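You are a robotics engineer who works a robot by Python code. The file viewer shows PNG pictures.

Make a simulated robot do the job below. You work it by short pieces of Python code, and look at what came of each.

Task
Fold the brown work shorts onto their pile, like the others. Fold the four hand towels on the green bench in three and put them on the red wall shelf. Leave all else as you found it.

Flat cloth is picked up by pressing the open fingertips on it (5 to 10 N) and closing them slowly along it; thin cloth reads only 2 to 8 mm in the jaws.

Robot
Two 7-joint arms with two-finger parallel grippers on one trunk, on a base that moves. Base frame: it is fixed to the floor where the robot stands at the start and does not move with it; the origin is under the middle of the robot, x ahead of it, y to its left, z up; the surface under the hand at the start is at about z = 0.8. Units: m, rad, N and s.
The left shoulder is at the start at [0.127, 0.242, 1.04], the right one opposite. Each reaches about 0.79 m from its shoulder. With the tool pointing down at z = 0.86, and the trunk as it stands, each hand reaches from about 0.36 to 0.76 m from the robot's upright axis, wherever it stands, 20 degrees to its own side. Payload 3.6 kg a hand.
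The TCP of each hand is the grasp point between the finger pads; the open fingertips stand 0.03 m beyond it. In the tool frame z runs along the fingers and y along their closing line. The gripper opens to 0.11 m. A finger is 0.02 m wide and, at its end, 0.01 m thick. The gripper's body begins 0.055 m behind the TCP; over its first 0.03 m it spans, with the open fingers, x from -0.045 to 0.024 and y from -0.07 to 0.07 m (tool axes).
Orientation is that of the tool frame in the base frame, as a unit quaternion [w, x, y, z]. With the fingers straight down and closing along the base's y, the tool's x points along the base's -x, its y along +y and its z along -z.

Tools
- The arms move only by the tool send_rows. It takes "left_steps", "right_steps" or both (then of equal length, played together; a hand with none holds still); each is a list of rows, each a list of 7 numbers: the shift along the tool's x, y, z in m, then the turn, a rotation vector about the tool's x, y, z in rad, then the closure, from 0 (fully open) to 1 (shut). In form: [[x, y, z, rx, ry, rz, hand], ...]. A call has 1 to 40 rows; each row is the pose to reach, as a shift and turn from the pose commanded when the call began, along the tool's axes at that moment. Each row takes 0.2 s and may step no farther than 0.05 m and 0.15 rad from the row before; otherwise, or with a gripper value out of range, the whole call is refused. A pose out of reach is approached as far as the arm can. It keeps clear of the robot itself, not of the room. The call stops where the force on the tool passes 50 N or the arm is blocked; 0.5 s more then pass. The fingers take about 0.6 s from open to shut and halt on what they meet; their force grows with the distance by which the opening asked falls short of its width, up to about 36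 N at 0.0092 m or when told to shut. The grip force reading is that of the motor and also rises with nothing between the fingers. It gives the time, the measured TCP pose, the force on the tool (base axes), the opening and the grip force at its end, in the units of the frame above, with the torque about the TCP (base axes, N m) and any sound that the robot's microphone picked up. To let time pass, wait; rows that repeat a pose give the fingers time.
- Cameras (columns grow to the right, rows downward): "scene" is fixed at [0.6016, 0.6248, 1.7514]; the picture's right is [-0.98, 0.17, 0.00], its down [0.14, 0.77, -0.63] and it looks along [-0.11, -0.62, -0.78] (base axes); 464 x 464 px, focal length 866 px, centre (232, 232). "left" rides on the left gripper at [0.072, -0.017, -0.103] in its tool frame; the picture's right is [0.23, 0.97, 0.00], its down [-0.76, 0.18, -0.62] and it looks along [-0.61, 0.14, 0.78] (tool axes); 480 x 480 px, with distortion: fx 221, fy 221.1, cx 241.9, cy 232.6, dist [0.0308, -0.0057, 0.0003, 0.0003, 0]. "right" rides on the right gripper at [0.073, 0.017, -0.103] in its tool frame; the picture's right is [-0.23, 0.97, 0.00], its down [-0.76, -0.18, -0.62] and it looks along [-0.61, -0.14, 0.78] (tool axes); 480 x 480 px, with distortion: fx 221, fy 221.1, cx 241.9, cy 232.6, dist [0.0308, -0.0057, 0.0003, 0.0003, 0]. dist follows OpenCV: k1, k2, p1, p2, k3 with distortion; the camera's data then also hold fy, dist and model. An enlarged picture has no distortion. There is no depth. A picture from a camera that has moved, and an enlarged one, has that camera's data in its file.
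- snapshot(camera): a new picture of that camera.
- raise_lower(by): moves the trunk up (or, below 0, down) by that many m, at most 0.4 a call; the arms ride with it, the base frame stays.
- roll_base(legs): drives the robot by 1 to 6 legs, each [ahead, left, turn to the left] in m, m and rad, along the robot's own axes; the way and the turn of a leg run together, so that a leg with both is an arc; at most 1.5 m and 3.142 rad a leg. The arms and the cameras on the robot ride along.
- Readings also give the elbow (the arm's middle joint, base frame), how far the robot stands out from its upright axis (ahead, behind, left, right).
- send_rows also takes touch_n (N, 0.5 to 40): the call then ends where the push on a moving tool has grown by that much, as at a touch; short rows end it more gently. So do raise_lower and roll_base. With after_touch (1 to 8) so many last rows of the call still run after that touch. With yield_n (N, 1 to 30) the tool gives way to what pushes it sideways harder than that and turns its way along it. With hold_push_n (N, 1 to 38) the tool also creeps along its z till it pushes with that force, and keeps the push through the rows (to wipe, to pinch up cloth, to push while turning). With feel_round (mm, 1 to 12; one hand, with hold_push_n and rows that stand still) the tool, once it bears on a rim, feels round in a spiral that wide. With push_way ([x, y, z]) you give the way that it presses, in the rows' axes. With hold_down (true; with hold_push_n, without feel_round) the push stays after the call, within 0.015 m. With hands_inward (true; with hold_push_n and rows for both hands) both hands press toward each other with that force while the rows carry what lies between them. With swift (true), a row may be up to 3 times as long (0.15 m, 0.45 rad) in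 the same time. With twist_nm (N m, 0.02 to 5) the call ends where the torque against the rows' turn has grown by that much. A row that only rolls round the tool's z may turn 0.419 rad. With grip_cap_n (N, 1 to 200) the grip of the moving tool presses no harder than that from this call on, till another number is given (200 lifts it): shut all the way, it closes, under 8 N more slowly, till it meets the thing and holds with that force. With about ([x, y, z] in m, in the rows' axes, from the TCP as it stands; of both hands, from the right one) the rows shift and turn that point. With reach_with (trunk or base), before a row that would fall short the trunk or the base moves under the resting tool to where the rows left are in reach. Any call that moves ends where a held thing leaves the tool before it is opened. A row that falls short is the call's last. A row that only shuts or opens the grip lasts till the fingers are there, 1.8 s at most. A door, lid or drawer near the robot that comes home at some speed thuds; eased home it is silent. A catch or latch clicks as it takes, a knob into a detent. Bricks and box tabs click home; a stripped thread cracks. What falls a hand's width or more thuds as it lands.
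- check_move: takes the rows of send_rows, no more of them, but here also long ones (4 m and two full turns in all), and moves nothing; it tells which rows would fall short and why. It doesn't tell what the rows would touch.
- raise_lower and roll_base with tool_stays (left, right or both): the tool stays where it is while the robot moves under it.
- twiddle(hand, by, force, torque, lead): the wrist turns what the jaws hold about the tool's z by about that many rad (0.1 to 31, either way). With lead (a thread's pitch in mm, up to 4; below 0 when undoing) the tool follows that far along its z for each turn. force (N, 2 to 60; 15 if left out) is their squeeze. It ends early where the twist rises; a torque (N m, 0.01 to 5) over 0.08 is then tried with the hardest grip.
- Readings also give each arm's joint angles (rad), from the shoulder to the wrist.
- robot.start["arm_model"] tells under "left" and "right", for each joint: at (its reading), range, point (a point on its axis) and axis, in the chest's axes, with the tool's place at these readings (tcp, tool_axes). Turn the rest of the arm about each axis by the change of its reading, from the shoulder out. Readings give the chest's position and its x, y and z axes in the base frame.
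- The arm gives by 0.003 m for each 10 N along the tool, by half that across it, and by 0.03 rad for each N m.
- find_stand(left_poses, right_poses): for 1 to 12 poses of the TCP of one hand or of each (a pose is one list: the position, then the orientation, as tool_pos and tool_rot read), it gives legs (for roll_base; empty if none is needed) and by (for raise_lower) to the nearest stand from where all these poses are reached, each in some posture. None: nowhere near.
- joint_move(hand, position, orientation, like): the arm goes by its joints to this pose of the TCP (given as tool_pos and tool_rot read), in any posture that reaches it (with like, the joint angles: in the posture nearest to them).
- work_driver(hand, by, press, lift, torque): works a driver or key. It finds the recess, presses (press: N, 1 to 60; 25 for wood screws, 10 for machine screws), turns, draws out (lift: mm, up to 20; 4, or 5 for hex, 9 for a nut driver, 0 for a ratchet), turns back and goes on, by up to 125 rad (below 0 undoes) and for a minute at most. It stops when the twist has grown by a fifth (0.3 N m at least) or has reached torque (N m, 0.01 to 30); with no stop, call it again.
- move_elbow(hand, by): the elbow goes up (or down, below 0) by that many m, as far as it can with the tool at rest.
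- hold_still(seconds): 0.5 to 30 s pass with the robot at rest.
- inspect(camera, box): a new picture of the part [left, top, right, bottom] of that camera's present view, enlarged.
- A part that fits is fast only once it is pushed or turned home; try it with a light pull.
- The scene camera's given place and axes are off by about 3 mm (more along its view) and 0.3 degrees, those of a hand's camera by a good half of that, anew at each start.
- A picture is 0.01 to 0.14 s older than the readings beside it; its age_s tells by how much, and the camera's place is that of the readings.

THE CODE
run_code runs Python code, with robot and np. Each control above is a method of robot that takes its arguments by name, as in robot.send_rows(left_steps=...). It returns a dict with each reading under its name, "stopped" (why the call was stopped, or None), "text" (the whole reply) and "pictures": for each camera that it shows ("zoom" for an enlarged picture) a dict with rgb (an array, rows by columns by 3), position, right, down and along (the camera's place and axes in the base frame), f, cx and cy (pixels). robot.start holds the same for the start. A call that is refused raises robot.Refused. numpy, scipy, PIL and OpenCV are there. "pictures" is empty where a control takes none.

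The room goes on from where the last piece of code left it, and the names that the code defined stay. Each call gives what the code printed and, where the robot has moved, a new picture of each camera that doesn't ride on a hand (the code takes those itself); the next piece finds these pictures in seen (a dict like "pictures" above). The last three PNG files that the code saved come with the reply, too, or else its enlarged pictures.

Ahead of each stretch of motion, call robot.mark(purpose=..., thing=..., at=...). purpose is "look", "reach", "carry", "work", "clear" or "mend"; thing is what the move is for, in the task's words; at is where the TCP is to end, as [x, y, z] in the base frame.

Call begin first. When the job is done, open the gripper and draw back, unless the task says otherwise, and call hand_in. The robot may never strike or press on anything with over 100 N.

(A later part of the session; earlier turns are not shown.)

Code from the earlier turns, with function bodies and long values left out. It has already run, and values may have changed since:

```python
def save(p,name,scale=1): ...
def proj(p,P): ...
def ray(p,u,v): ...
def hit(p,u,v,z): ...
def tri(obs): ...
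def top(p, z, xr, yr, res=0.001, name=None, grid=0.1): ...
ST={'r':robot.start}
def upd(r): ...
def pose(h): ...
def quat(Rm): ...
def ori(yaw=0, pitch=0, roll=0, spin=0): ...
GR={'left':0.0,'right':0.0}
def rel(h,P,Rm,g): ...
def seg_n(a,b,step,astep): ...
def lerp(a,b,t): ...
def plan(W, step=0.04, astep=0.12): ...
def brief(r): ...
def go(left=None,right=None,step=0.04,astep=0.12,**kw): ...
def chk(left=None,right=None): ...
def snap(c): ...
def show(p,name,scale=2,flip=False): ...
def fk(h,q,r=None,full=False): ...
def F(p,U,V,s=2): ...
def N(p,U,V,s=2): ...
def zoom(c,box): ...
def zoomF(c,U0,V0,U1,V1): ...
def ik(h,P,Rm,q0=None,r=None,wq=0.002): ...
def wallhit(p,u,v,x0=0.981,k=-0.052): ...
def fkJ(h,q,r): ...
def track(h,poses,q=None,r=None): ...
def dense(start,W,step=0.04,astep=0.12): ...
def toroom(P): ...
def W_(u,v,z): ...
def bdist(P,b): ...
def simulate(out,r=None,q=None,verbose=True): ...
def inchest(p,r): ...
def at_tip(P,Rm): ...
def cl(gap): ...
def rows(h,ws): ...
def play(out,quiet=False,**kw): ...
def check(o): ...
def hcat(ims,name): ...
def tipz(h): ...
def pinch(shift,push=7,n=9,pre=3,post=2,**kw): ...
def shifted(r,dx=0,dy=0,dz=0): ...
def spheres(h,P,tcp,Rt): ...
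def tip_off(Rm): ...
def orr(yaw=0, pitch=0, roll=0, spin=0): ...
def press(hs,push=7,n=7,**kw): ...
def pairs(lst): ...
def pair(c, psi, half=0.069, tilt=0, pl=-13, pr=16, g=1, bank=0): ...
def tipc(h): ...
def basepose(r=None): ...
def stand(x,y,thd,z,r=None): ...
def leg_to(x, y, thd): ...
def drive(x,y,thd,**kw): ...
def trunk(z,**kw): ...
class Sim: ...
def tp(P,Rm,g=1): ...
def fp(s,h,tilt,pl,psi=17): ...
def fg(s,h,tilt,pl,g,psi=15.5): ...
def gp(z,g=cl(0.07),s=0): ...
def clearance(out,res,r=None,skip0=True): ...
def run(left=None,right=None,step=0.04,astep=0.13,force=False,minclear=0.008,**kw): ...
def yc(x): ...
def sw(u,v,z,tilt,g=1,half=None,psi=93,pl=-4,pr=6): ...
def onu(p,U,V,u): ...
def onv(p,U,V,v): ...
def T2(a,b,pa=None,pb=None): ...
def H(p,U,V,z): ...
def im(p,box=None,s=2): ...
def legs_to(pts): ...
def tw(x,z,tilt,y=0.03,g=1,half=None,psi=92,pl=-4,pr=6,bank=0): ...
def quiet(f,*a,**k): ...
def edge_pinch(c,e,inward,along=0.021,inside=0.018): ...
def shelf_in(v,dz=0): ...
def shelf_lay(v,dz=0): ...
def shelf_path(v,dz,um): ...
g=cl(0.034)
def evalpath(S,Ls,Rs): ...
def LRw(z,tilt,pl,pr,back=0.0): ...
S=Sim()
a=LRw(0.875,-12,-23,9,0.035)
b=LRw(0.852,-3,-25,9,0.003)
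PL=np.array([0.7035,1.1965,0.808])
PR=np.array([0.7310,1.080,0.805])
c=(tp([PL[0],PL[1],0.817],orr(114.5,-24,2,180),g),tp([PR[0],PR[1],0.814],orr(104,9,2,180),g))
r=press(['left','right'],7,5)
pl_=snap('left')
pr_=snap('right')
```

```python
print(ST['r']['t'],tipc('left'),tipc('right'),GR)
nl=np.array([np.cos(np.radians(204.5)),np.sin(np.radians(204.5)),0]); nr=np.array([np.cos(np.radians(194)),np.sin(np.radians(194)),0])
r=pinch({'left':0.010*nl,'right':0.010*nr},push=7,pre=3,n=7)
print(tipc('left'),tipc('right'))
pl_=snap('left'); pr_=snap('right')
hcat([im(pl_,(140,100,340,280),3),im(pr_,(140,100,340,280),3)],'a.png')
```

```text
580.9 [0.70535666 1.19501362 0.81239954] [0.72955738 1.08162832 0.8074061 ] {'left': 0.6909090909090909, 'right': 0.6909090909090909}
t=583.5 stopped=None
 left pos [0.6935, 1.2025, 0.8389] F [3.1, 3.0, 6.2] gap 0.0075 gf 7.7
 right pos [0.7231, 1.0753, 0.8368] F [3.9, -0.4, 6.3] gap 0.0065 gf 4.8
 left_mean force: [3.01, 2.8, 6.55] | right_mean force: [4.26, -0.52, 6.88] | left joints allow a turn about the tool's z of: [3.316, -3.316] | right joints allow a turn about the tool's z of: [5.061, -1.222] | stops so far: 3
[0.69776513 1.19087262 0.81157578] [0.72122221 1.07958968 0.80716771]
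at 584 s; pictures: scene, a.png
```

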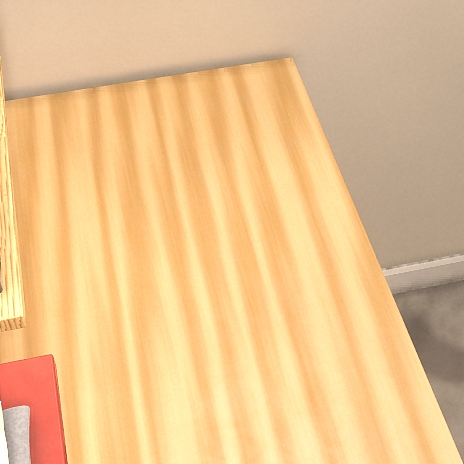

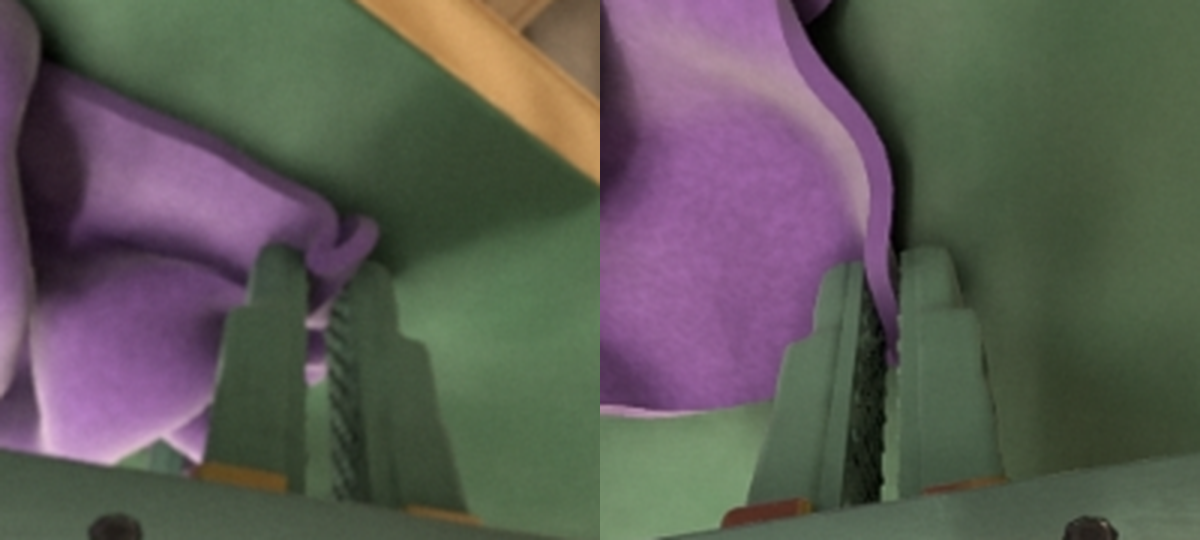

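```python
robot.mark(purpose='carry',thing='purple hand towel',at=[0.55,1.13,1.07])
HALF=0.105
w0=(tp([0.694,1.191,0.826],orr(114.5,-24,0,180),1),tp([0.717,1.079,0.822],orr(104,9,0,180),1))
w1=(tp([0.672,1.195,0.865],orr(110,-22,-12,180),1),tp([0.692,1.072,0.862],orr(102,9,-12,180),1))
w2=pair([0.61,1.13,0.945],97,0.082,-20,pl=-13,pr=8)
w3=tw(0.555,1.05,-25,y=1.125,half=0.1,psi=92)
Ws=[w0,w1,w2,w3]
S=Sim(); S.go(left=[w[0] for w in Ws],right=[w[1] for w in Ws]); S.stand(z=1.38)
r=run(left=[w[0] for w in Ws],right=[w[1] for w in Ws],step=0.03)
pl_=snap('left'); pr_=snap('right')
hcat([im(pl_,None,1.3),im(pr_,None,1.3)],'a.png')
```

```text
left n 10 maxerr 0.000@1 aerr 0.00@3 q [ 2.52  0.18 -1.57  1.72  2.36 -1.83  0.56] elbow [0.42 1.52 1.23] {}
right n 10 maxerr 0.000@1 aerr 0.00@1 q [ 2.35  1.02 -1.37  2.09 -2.07  2.05 -1.18] elbow [0.35 0.76 1.13] {'red': (0.031, 'fore', 3)}
 arms (0.018, 'box', 'cam', 0)
stand [0.05 1.25 1.2  1.38] err 0.000 {'left': [0.54, 1.23, 1.41], 'right': [0.55, 1.02, 1.41]}
left n 1 maxerr 0.000@0 aerr 0.00@0 q [ 2.15  0.11 -1.63  1.38  2.26 -1.79  0.26] elbow [0.35 1.5  1.54] {'cab': (0.048, 'body', 0)}
right n 1 maxerr 0.000@0 aerr 0.00@0 q [ 2.06  0.86 -1.52  1.75 -2.07  1.88 -1.3 ] elbow [0.29 0.79 1.48] {}
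 arms (0.05, 'box', 'cam', 0)
left n 12 maxerr 0.000@1 aerr 0.00@1 q [ 2.53  0.18 -1.57  1.72  2.36 -1.83  0.56] elbow [0.42 1.52 1.23] {}
right n 12 maxerr 0.000@1 aerr 0.00@1 q [ 2.35  1.02 -1.36  2.09 -2.07  2.05 -1.18] elbow [0.35 0.76 1.13] {'red': (0.031, 'fore', 3)}
 arms (0.018, 'box', 'cam', 0)
t=586.6 stopped=None
 left pos [0.5391, 1.2237, 1.0749] F [-0.2, -0.4, 0.2] gap 0.0037 gf 36.0
 right pos [0.5467, 1.0207, 1.0747] F [-0.3, -0.2, 1.1] gap 0.0027 gf 36.3
 left joints allow a turn about the tool's z of: [4.189, -2.793] | right joints allow a turn about the tool's z of: [4.712, -1.92] | stops so far: 3
at 587 s; pictures: scene, a.png
```

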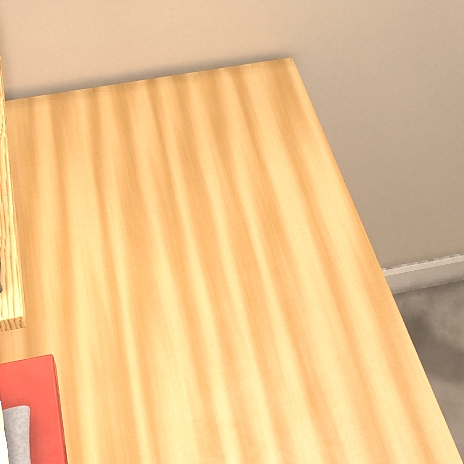

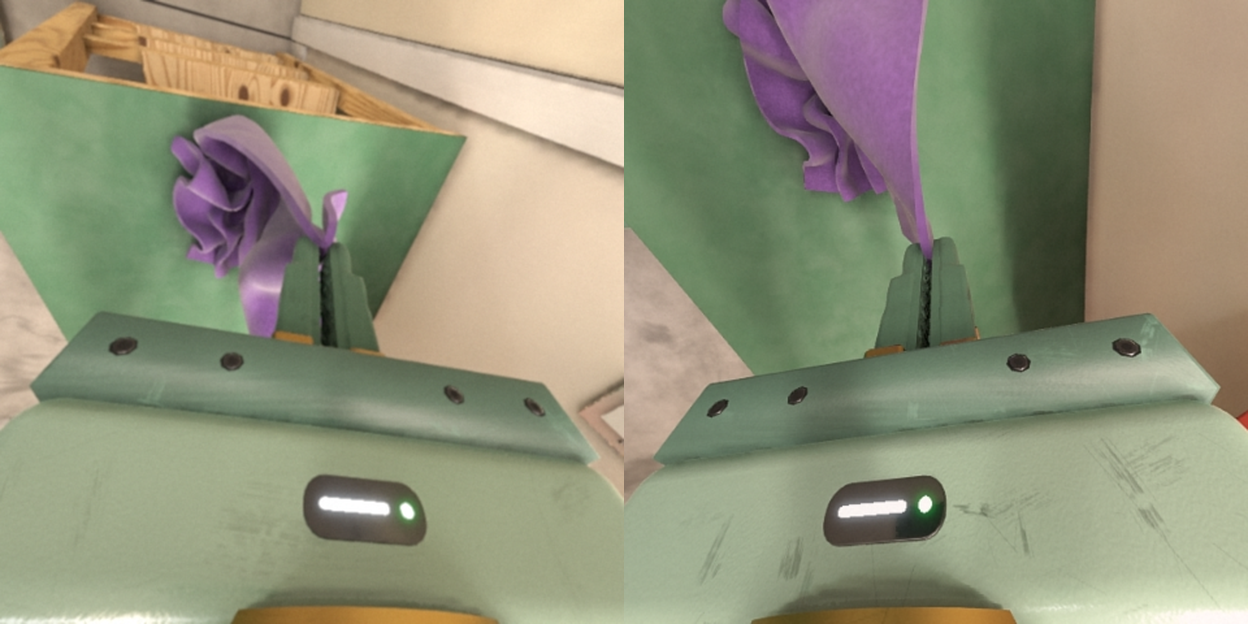

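```python
r=trunk(1.38)
assert not r['stopped']
print(tipc('left'),tipc('right'),r['left_finger_gap'],r['right_finger_gap'],r['left_force'],r['right_force'])
pl_=snap('left'); pr_=snap('right')
hcat([im(pl_,None,1.3),im(pr_,None,1.3)],'a.png')
```

```text
chest [0.0631, 1.2464, 1.3806] stopped None []
[0.55183097 1.22272178 1.38258116] [0.55924468 1.02454994 1.38353475] 0.0037 0.0027 [-0.3, -0.5, 0.1] [-0.2, -0.4, 0.5]
at 593 s; pictures: scene, a.png
```

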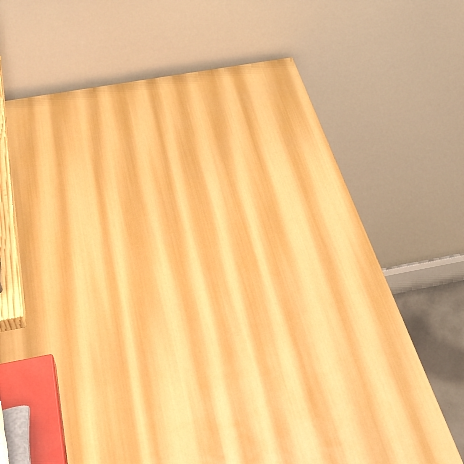

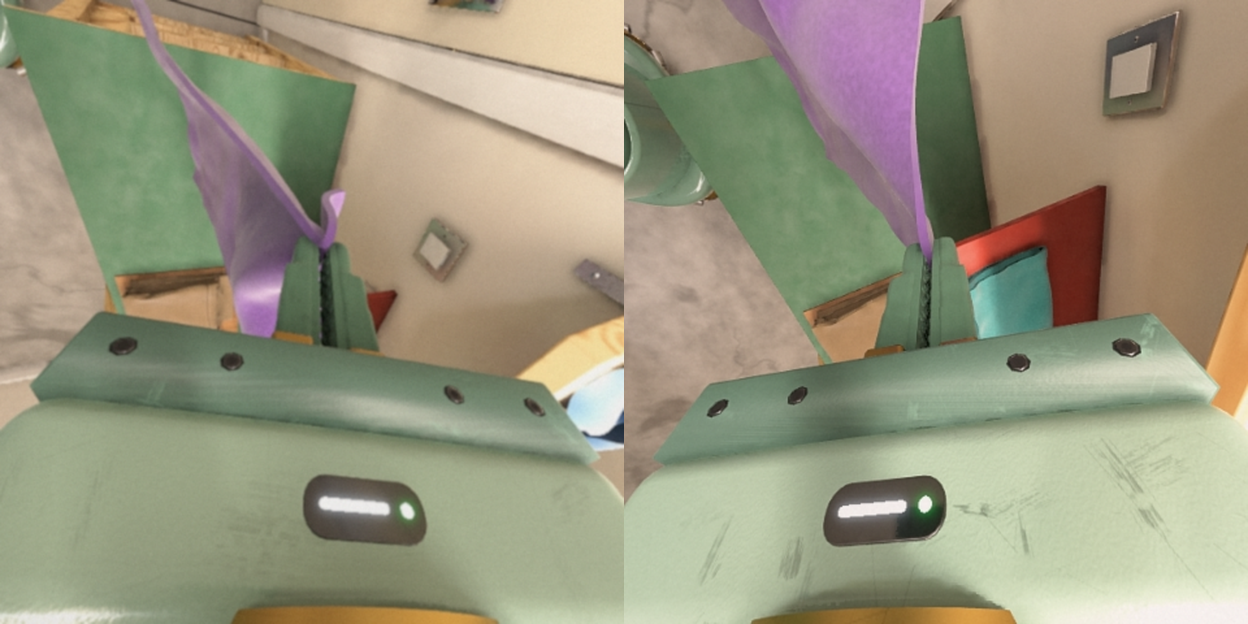

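```python
robot.mark(purpose='carry',thing='purple hand towel',at=[0.625,0.025,1.32])
r=drive(0.005,0.135,3)
assert not r['stopped']
print(tipc('left'),tipc('right'),r['left_finger_gap'],r['right_finger_gap'])
HALF=0.105
w=tw(0.645,1.30,-42,y=0.025)
r=run(left=[w[0]],right=[w[1]],step=0.02)
print(tipc('left'),tipc('right'))
sc=snap('scene'); show(sc,'b.png',2)
pl_=snap('left'); pr_=snap('right')
hcat([im(pl_,None,1.3),im(pr_,None,1.3)],'a.png')
```

```text
base [0.006 0.137] 3.1 z 1.3806 stopped None []
[0.50714139 0.12990055 1.38326666] [ 0.52144173 -0.06754528  1.38369834] 0.0037 0.0027
left n 8 maxerr 0.000@7 aerr 0.00@7 q [ 1.84  0.03 -1.67  1.16  1.59 -1.43  0.03] elbow [0.33 0.38 1.45] {}
right n 8 maxerr 0.000@7 aerr 0.00@7 q [ 1.72  0.83 -1.49  1.6  -2.33  1.37 -1.13] elbow [ 0.29 -0.3   1.41] {}
 arms (0.05, 'box', 'cam', 0)
t=604.7 stopped=None
 left pos [0.6207, 0.1313, 1.3217] F [-0.3, -0.7, 0.2] gap 0.0037 gf 36.1
 right pos [0.6283, -0.084, 1.3223] F [0.5, -0.9, 1.2] gap 0.0027 gf 36.3
 left joints allow a turn about the tool's z of: [2.967, -2.967] | right joints allow a turn about the tool's z of: [4.538, -2.094] | stops so far: 3
[0.64078352 0.12988025 1.29945957] [ 0.64814037 -0.08012057  1.30013449]
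at 607 s; pictures: scene, b.png, a.png
```

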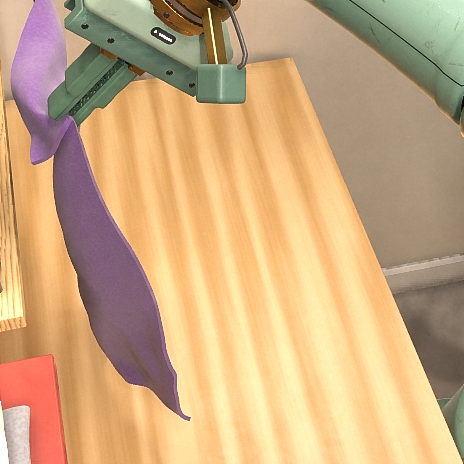

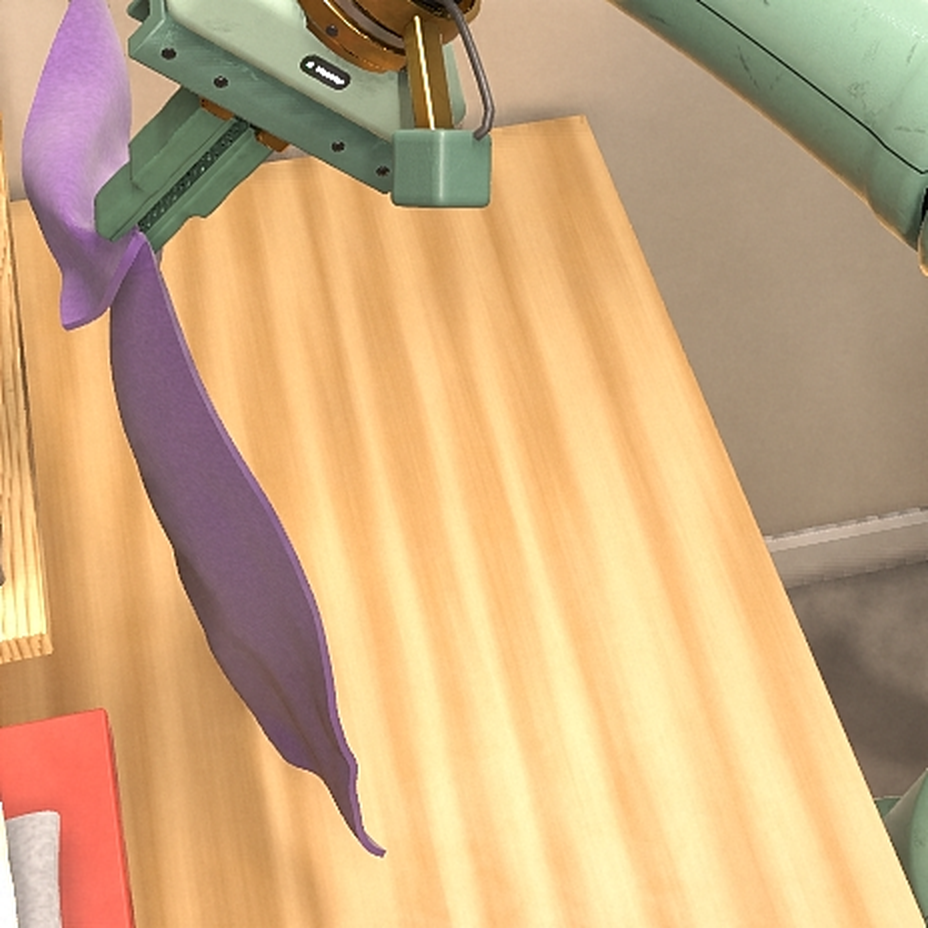

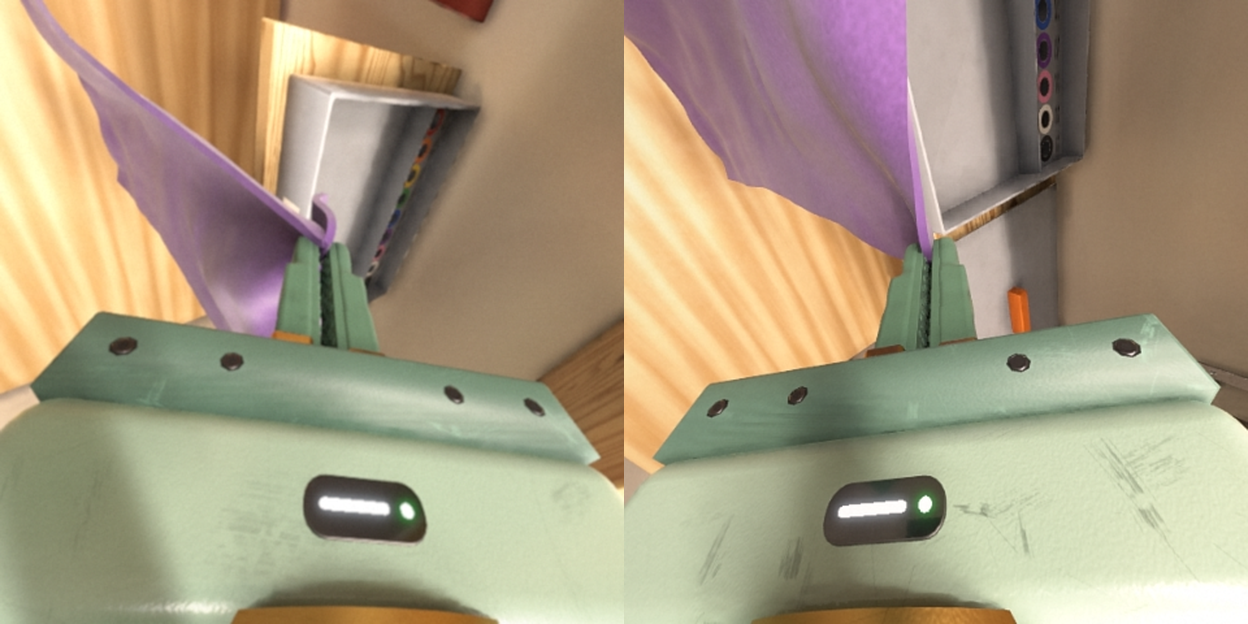

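```python
z1=zoom('scene',(0,70,120,190)); z2=zoom('left',(190,120,310,240)); z3=zoom('right',(170,130,290,250))
hcat([im(z1,None,1),im(z2,None,1),im(z3,None,1)],'a.png')
sc=snap('scene'); show(sc,'b.png',2)
print(z1['rgb'].shape,z2['rgb'].shape)
```

```text
(464, 464, 3) (480, 480, 3)
at 610 s; pictures: a.png, b.png
```

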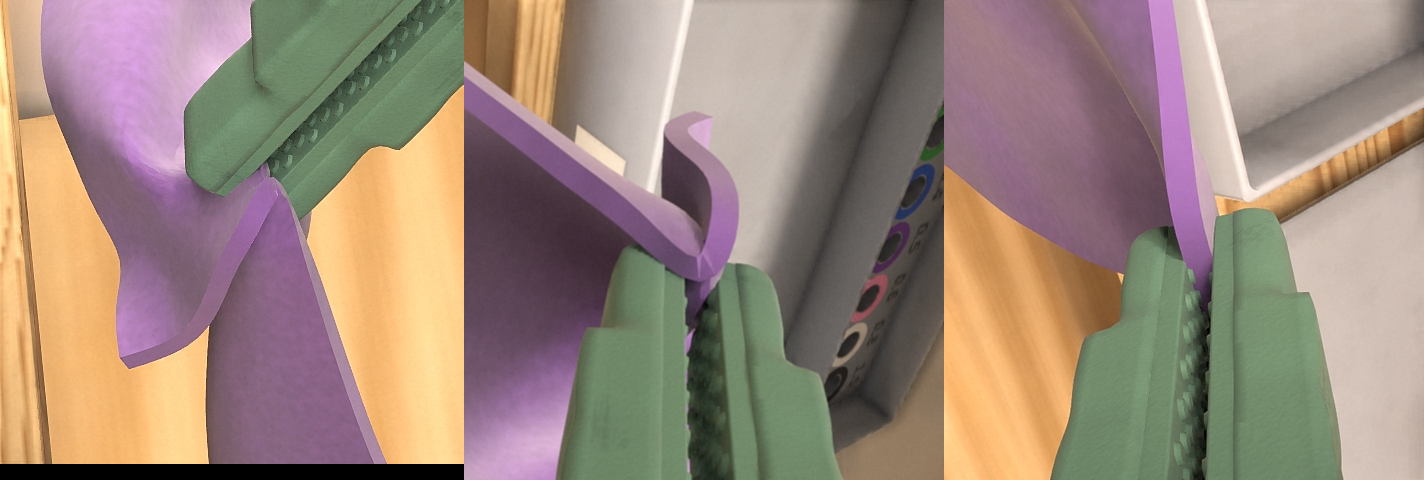

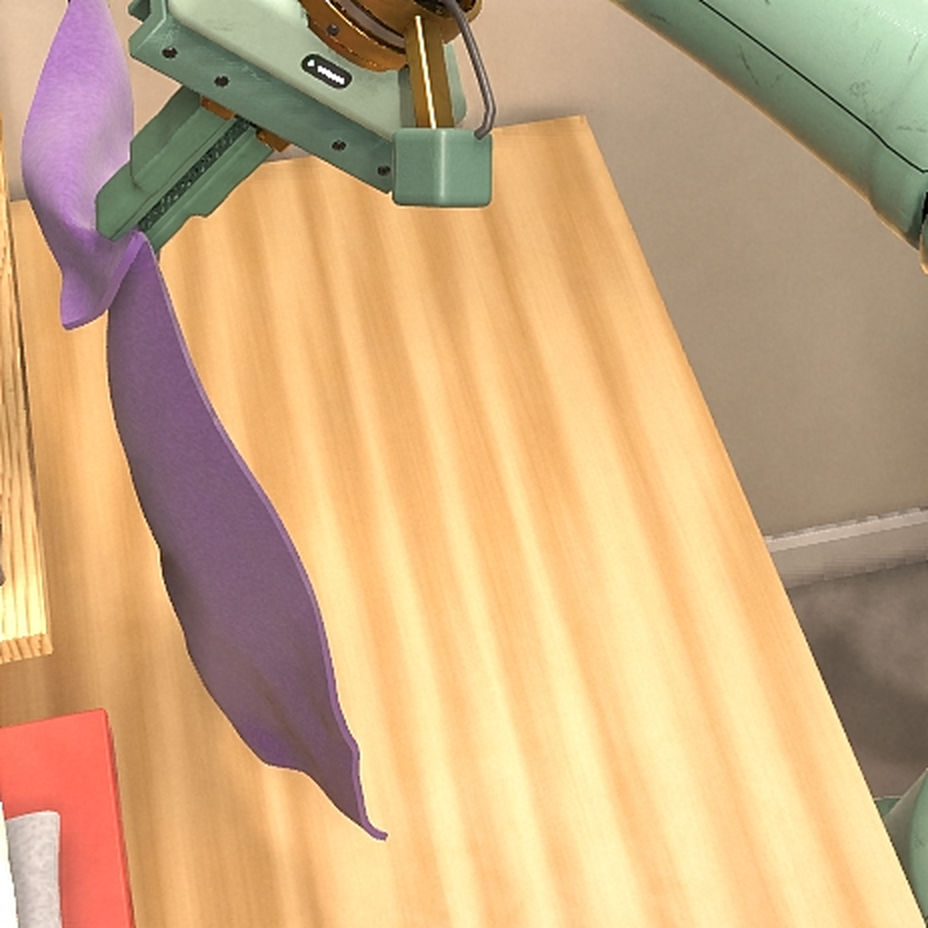

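```python
robot.mark(purpose='carry',thing='purple hand towel',at=[0.625,0.025,1.32])
r=trunk(1.13,tool_stays='both')
assert not r['stopped']
print(tipc('left'),tipc('right'))
sc=snap('scene'); show(sc,'b.png',2)
pl_=snap('left'); pr_=snap('right')
hcat([im(pl_,(0,0,300,300),2),im(pr_,(0,0,300,300),2)],'a.png')
```

```text
chest [0.0796, 0.1416, 1.1321] stopped None []
[0.63998304 0.13005253 1.30086766] [ 0.64814596 -0.0794476   1.30081763]
at 614 s; pictures: scene, b.png, a.png
```

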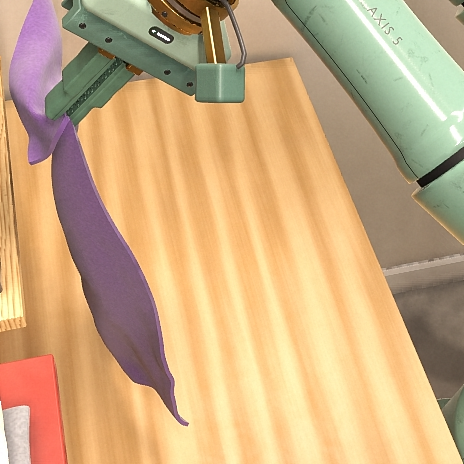

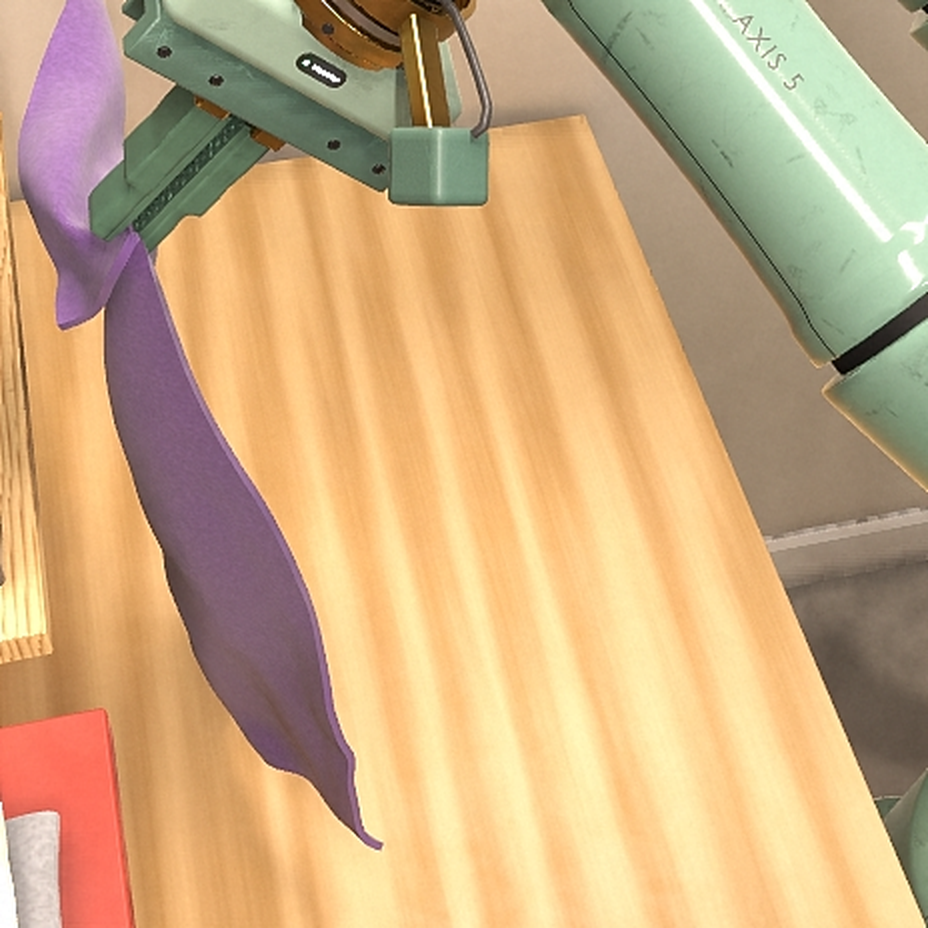

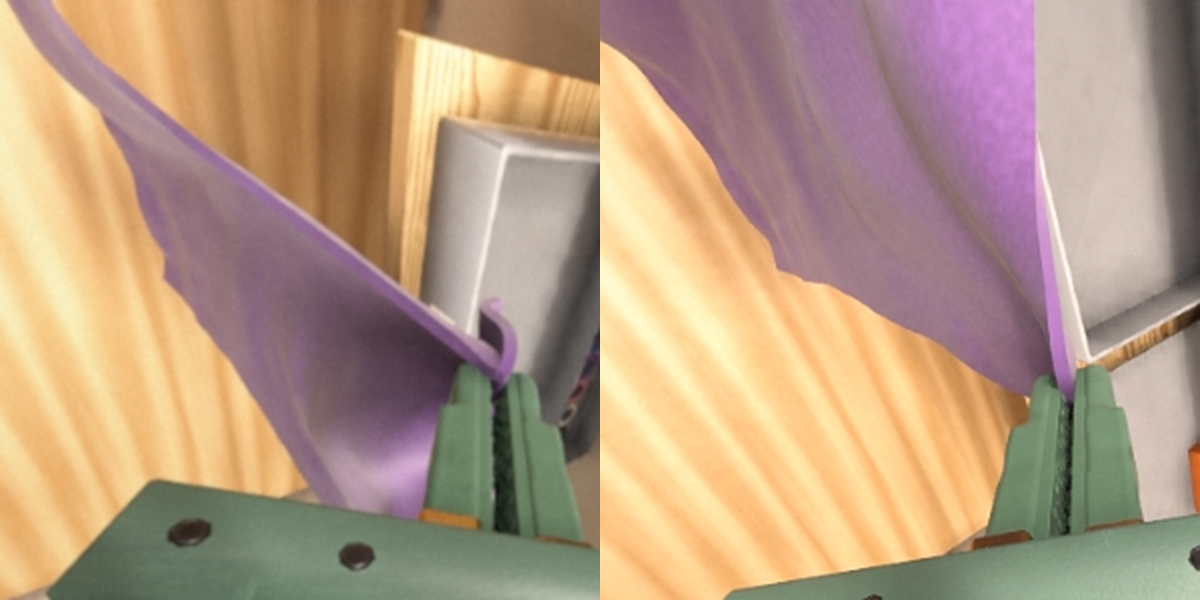

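```python
print(tri([N(pl_,163,279),N(pr_,777-600,267)]))
for z in (0.83,0.84,0.85,0.86,0.87): print(z,H(sc,381,847,z),H(sc,163,560,z))
for i in range(4):
    s=snap('scene'); a=np.asarray(s['rgb']).astype(int); m=(a[...,2]>a[...,1]+15); m[:,:40]=False; m[:300]=False
    ys,xs=np.nonzero(m); k=ys.argmax(); print(xs[k],ys[k])
    import time; time.sleep(0.2)
```

```text
(array([ 0.64035707, -0.02431029,  0.86016734]), array([0.001, 0.001]))
0.83 [0.57, 0.167, 0.83] [0.681, -0.06, 0.83]
0.84 [0.57, 0.172, 0.84] [0.68, -0.053, 0.84]
0.85 [0.571, 0.177, 0.85] [0.679, -0.045, 0.85]
0.86 [0.571, 0.182, 0.86] [0.678, -0.038, 0.86]
0.87 [0.571, 0.187, 0.87] [0.677, -0.031, 0.87]
183 424
183 424
184 424
183 424
at 614 s; pictures: none, as the robot has not moved
```

```python
robot.mark(purpose='work',thing='purple hand towel',at=[0.635,0.025,1.28])
w=tw(0.655,1.259,-42,y=0.025,half=0.107,bank=-4)
r=run(left=[w[0]],right=[w[1]],step=0.012)
print(tipc('left'),tipc('right'))
sc=snap('scene'); show(sc,'b.png',2)
pl_=snap('left'); pr_=snap('right')
hcat([im(pl_,(0,0,300,300),2),im(pr_,(0,0,300,300),2)],'a.png')
top(sc,0.81,(0.5,0.75),(-0.2,0.25),0.0005,'c.png',grid=0.05)
```

```text
left n 5 maxerr 0.000@3 aerr 0.00@3 q [ 2.31  0.01 -1.43  1.    1.96 -1.75 -0.08] elbow [0.35 0.37 1.29] {}
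right n 5 maxerr 0.000@0 aerr 0.00@0 q [ 2.36  0.69 -1.48  1.37 -2.25  1.86 -1.47] elbow [ 0.33 -0.26  1.28] {}
t=616.0 stopped=None
 left pos [0.6322, 0.1353, 1.2729] F [-0.3, -0.8, 0.1] gap 0.0037 gf 35.7
 right pos [0.6387, -0.0837, 1.2883] F [0.4, -0.5, 0.8] gap 0.0027 gf 36.0
 left joints allow a turn about the tool's z of: [2.967, -3.491] | right joints allow a turn about the tool's z of: [4.712, -1.571] | stops so far: 3
[0.65211256 0.13201703 1.25070288] [ 0.65866776 -0.08178001  1.265993  ]
at 618 s; pictures: scene, b.png, a.png, c.png
```

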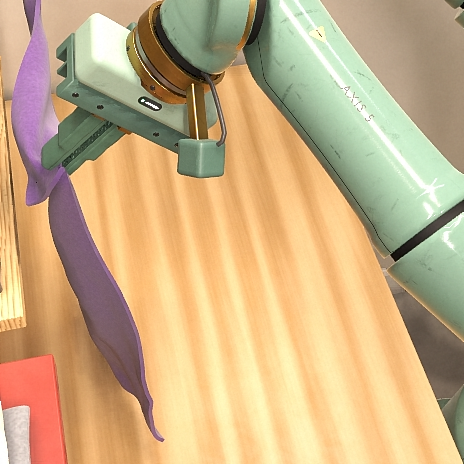

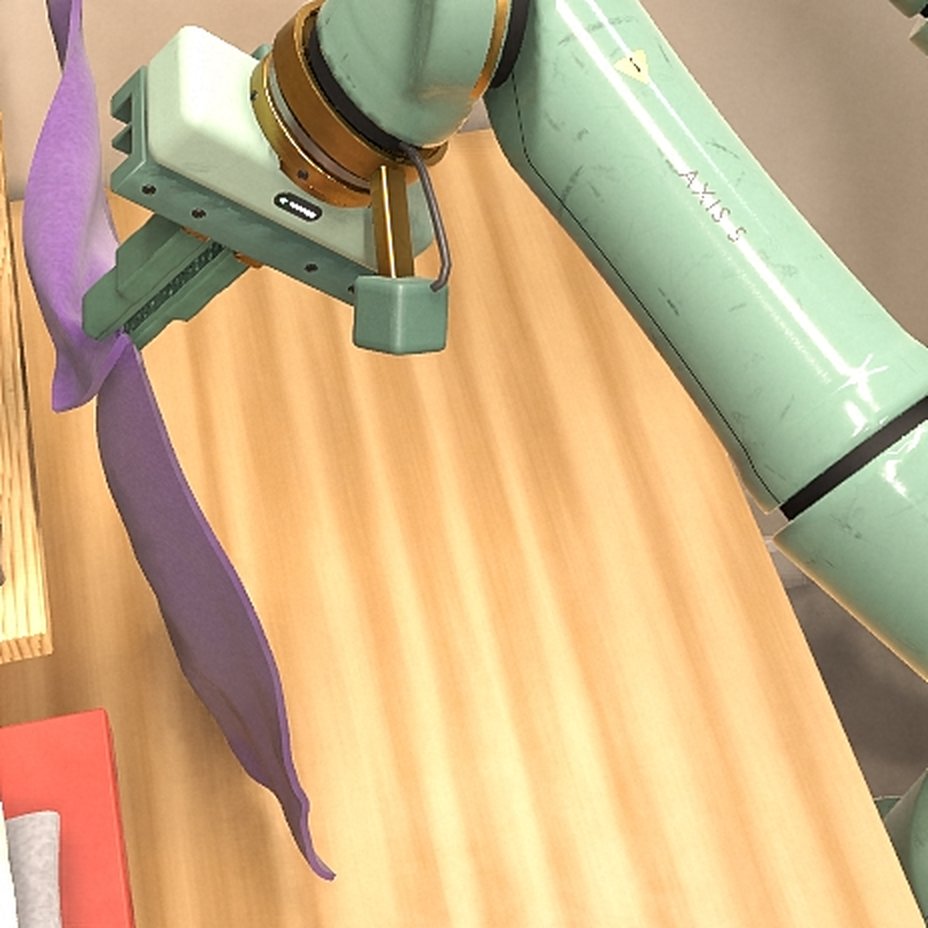

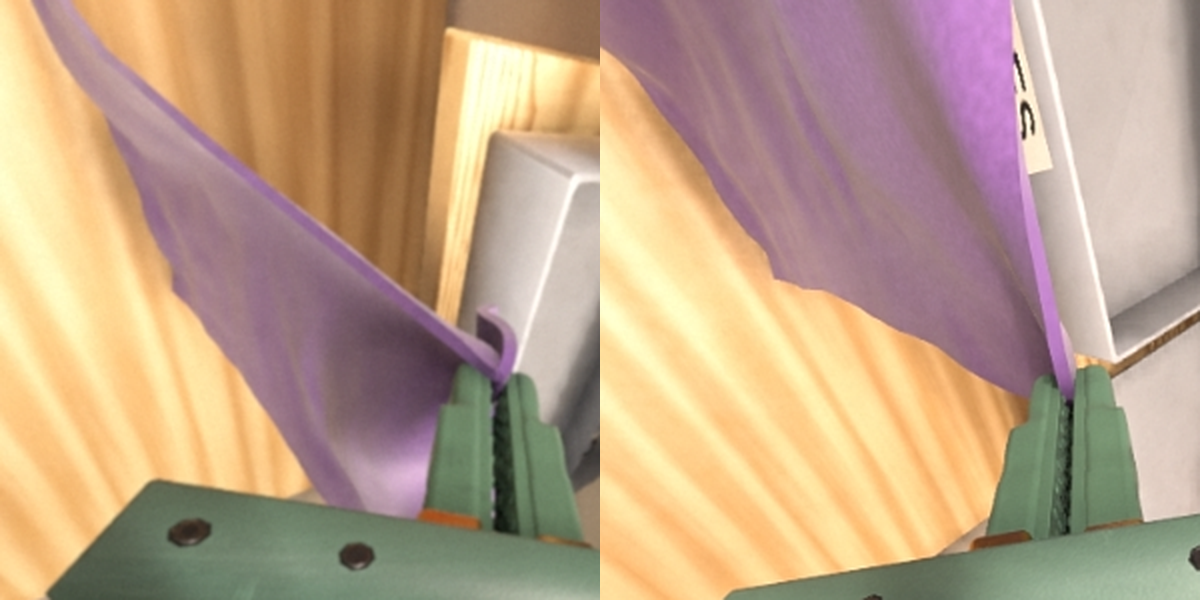

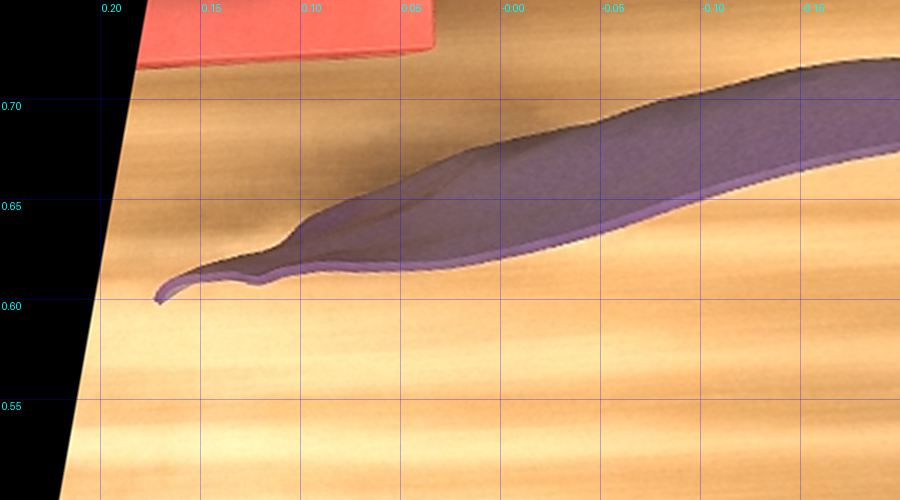

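```python
X,e=tri([N(pl_,173,290),N(pr_,775-600,278)]); print(X,e)
Ws=[tw(0.645,1.246,-41,y=0.03,half=0.107,bank=-4),tw(0.605,1.226,-35,y=0.038,half=0.107,bank=-4),tw(0.548,1.172,-24,y=0.045,half=0.107,bank=-3.5,psi=93)]
r=run(left=[w[0] for w in Ws],right=[w[1] for w in Ws],step=0.018)
print(tipc('left'),tipc('right'))
sc=snap('scene')
pl_=snap('left'); pr_=snap('right')
hcat([im(pl_,(0,0,300,300),2),im(pr_,(0,0,300,300),2)],'a.png')
top(sc,0.805,(0.45,0.75),(-0.2,0.25),0.0005,'c.png',grid=0.05)
```

```text
[ 0.64952477 -0.05217092  0.81792174] [0.0037 0.0037]
left n 9 maxerr 0.000@0 aerr 0.00@0 q [ 2.31  0.21 -1.5   1.48  2.32 -1.88  0.3 ] elbow [0.35 0.44 1.29] {}
right n 9 maxerr 0.000@8 aerr 0.00@4 q [ 2.35  0.81 -1.51  1.73 -2.12  2.09 -1.34] elbow [ 0.32 -0.29  1.26] {}
t=619.9 stopped=None
 left pos [0.5306, 0.1549, 1.1919] F [0.2, -0.4, 0.4] gap 0.0037 gf 35.9
 right pos [0.5415, -0.0635, 1.2055] F [0.0, -0.5, 1.1] gap 0.0027 gf 36.4
 left joints allow a turn about the tool's z of: [3.84, -3.316] | right joints allow a turn about the tool's z of: [4.712, -1.745] | stops so far: 3
[0.54306475 0.15159436 1.16481305] [ 0.553611   -0.06161319  1.17811819]
at 621 s; pictures: scene, a.png, c.png
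```

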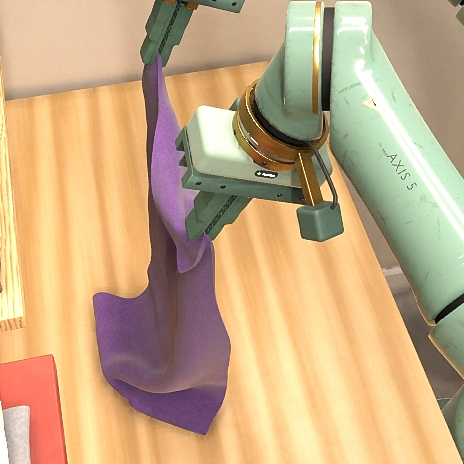

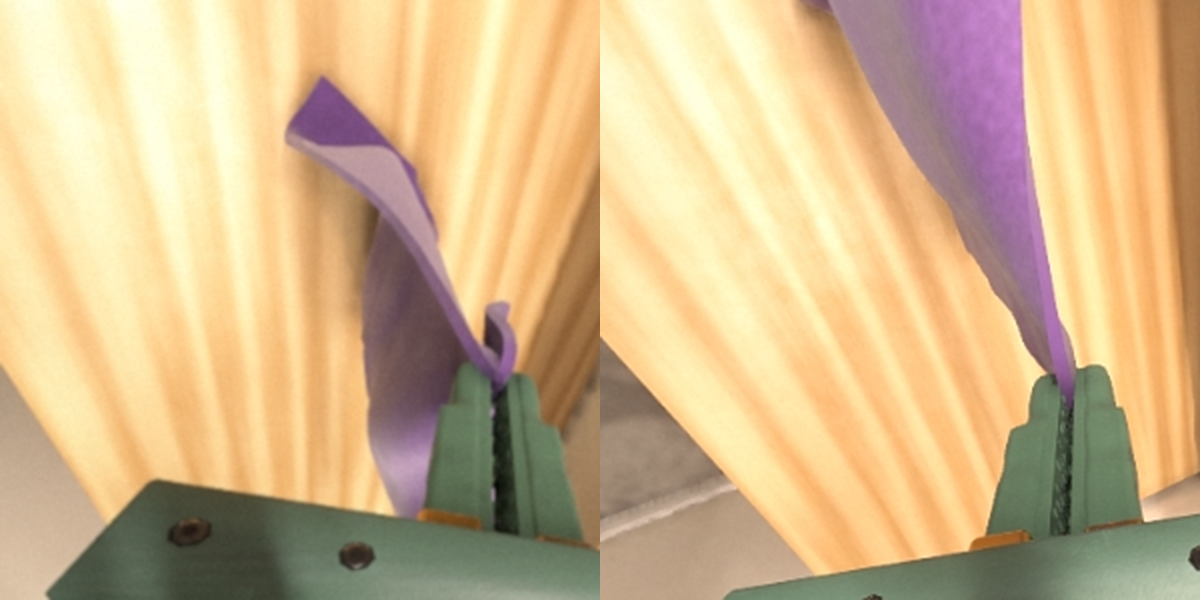

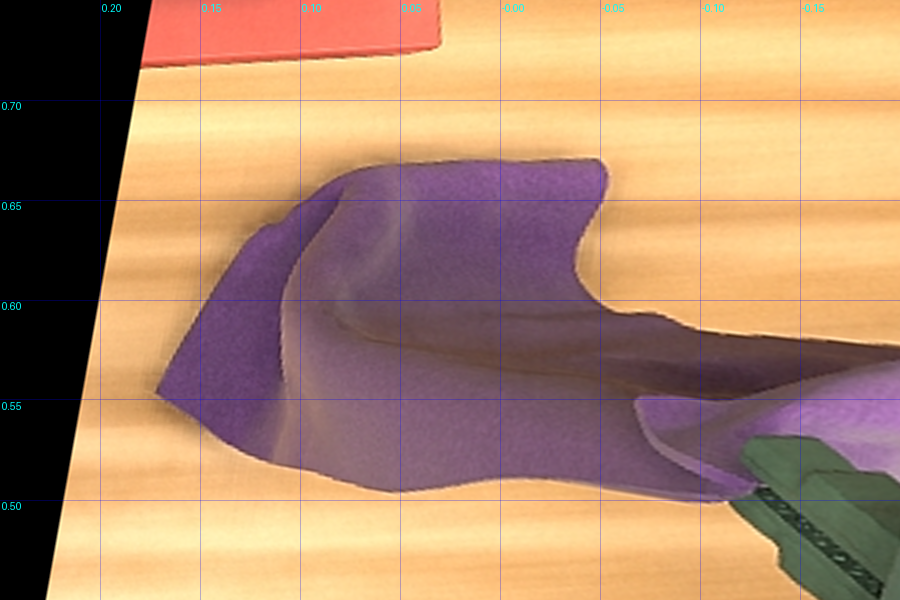

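```python
z1=zoom('scene',(75,270,255,450)); show(z1,'a.png',2)
z2=zoom('left',(120,20,280,180)); show(z2,'b.png',1.6)
```

```text
at 621 s; pictures: a.png, b.png
```

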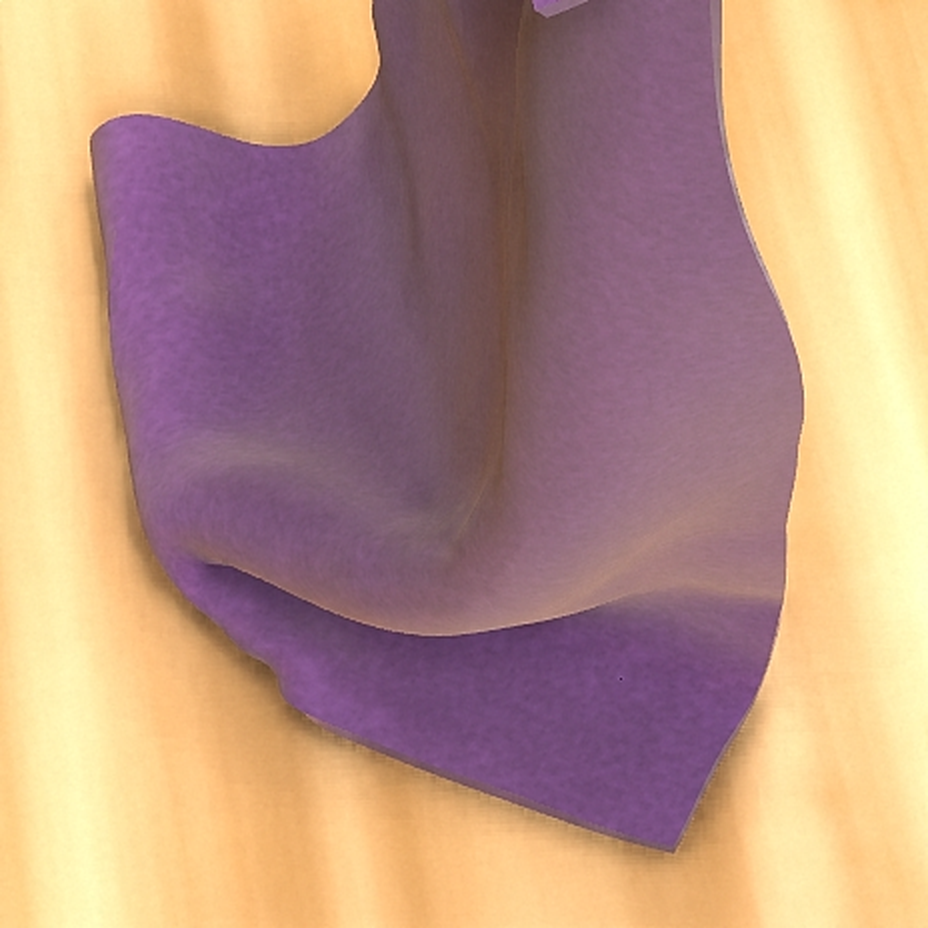

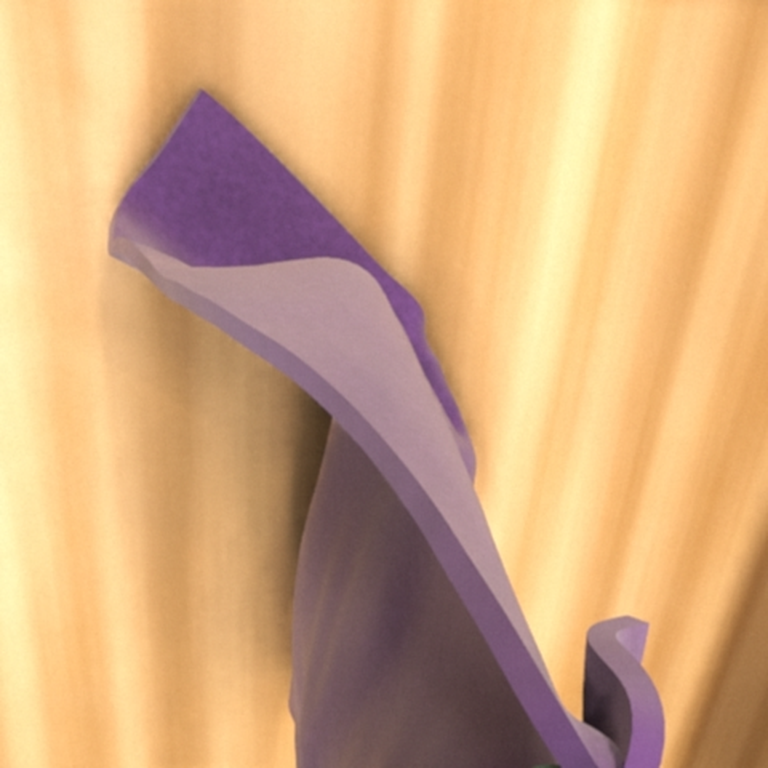

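```python
robot.mark(purpose='mend',thing='purple hand towel',at=[0.645,0.025,1.3])
Ws=[tw(0.60,1.262,-34,y=0.03,half=0.11,bank=-4),tw(0.662,1.28,-42,y=0.02,half=0.113,bank=-4.5)]
r=run(left=[w[0] for w in Ws],right=[w[1] for w in Ws],step=0.016)
print(tipc('left'),tipc('right'))
sc=snap('scene'); show(sc,'b.png',2)
pl_=snap('left'); pr_=snap('right')
hcat([im(pl_,(0,0,300,300),2),im(pr_,(0,0,300,300),2)],'a.png')
top(sc,0.83,(0.5,0.75),(-0.2,0.25),0.0005,'c.png',grid=0.05)
```

```text
left n 11 maxerr 0.000@10 aerr 0.00@10 q [ 2.33 -0.04 -1.39  0.87  1.97 -1.77 -0.15] elbow [0.35 0.36 1.3 ] {}
right n 11 maxerr 0.000@2 aerr 0.00@2 q [ 2.41  0.65 -1.51  1.25 -2.23  1.87 -1.55] elbow [ 0.33 -0.25  1.29] {}
t=623.8 stopped=None
 left pos [0.6389, 0.1359, 1.2923] F [-0.4, -1.5, -0.1] gap 0.0037 gf 36.1
 right pos [0.6472, -0.0936, 1.311] F [0.2, 0.9, 0.3] gap 0.0027 gf 35.7
 left joints allow a turn about the tool's z of: [2.793, -3.316] | right joints allow a turn about the tool's z of: [4.887, -1.571] | stops so far: 3
[0.65882173 0.13213915 1.27018709] [ 0.66713667 -0.09204117  1.2886371 ]
at 626 s; pictures: scene, b.png, a.png, c.png
```

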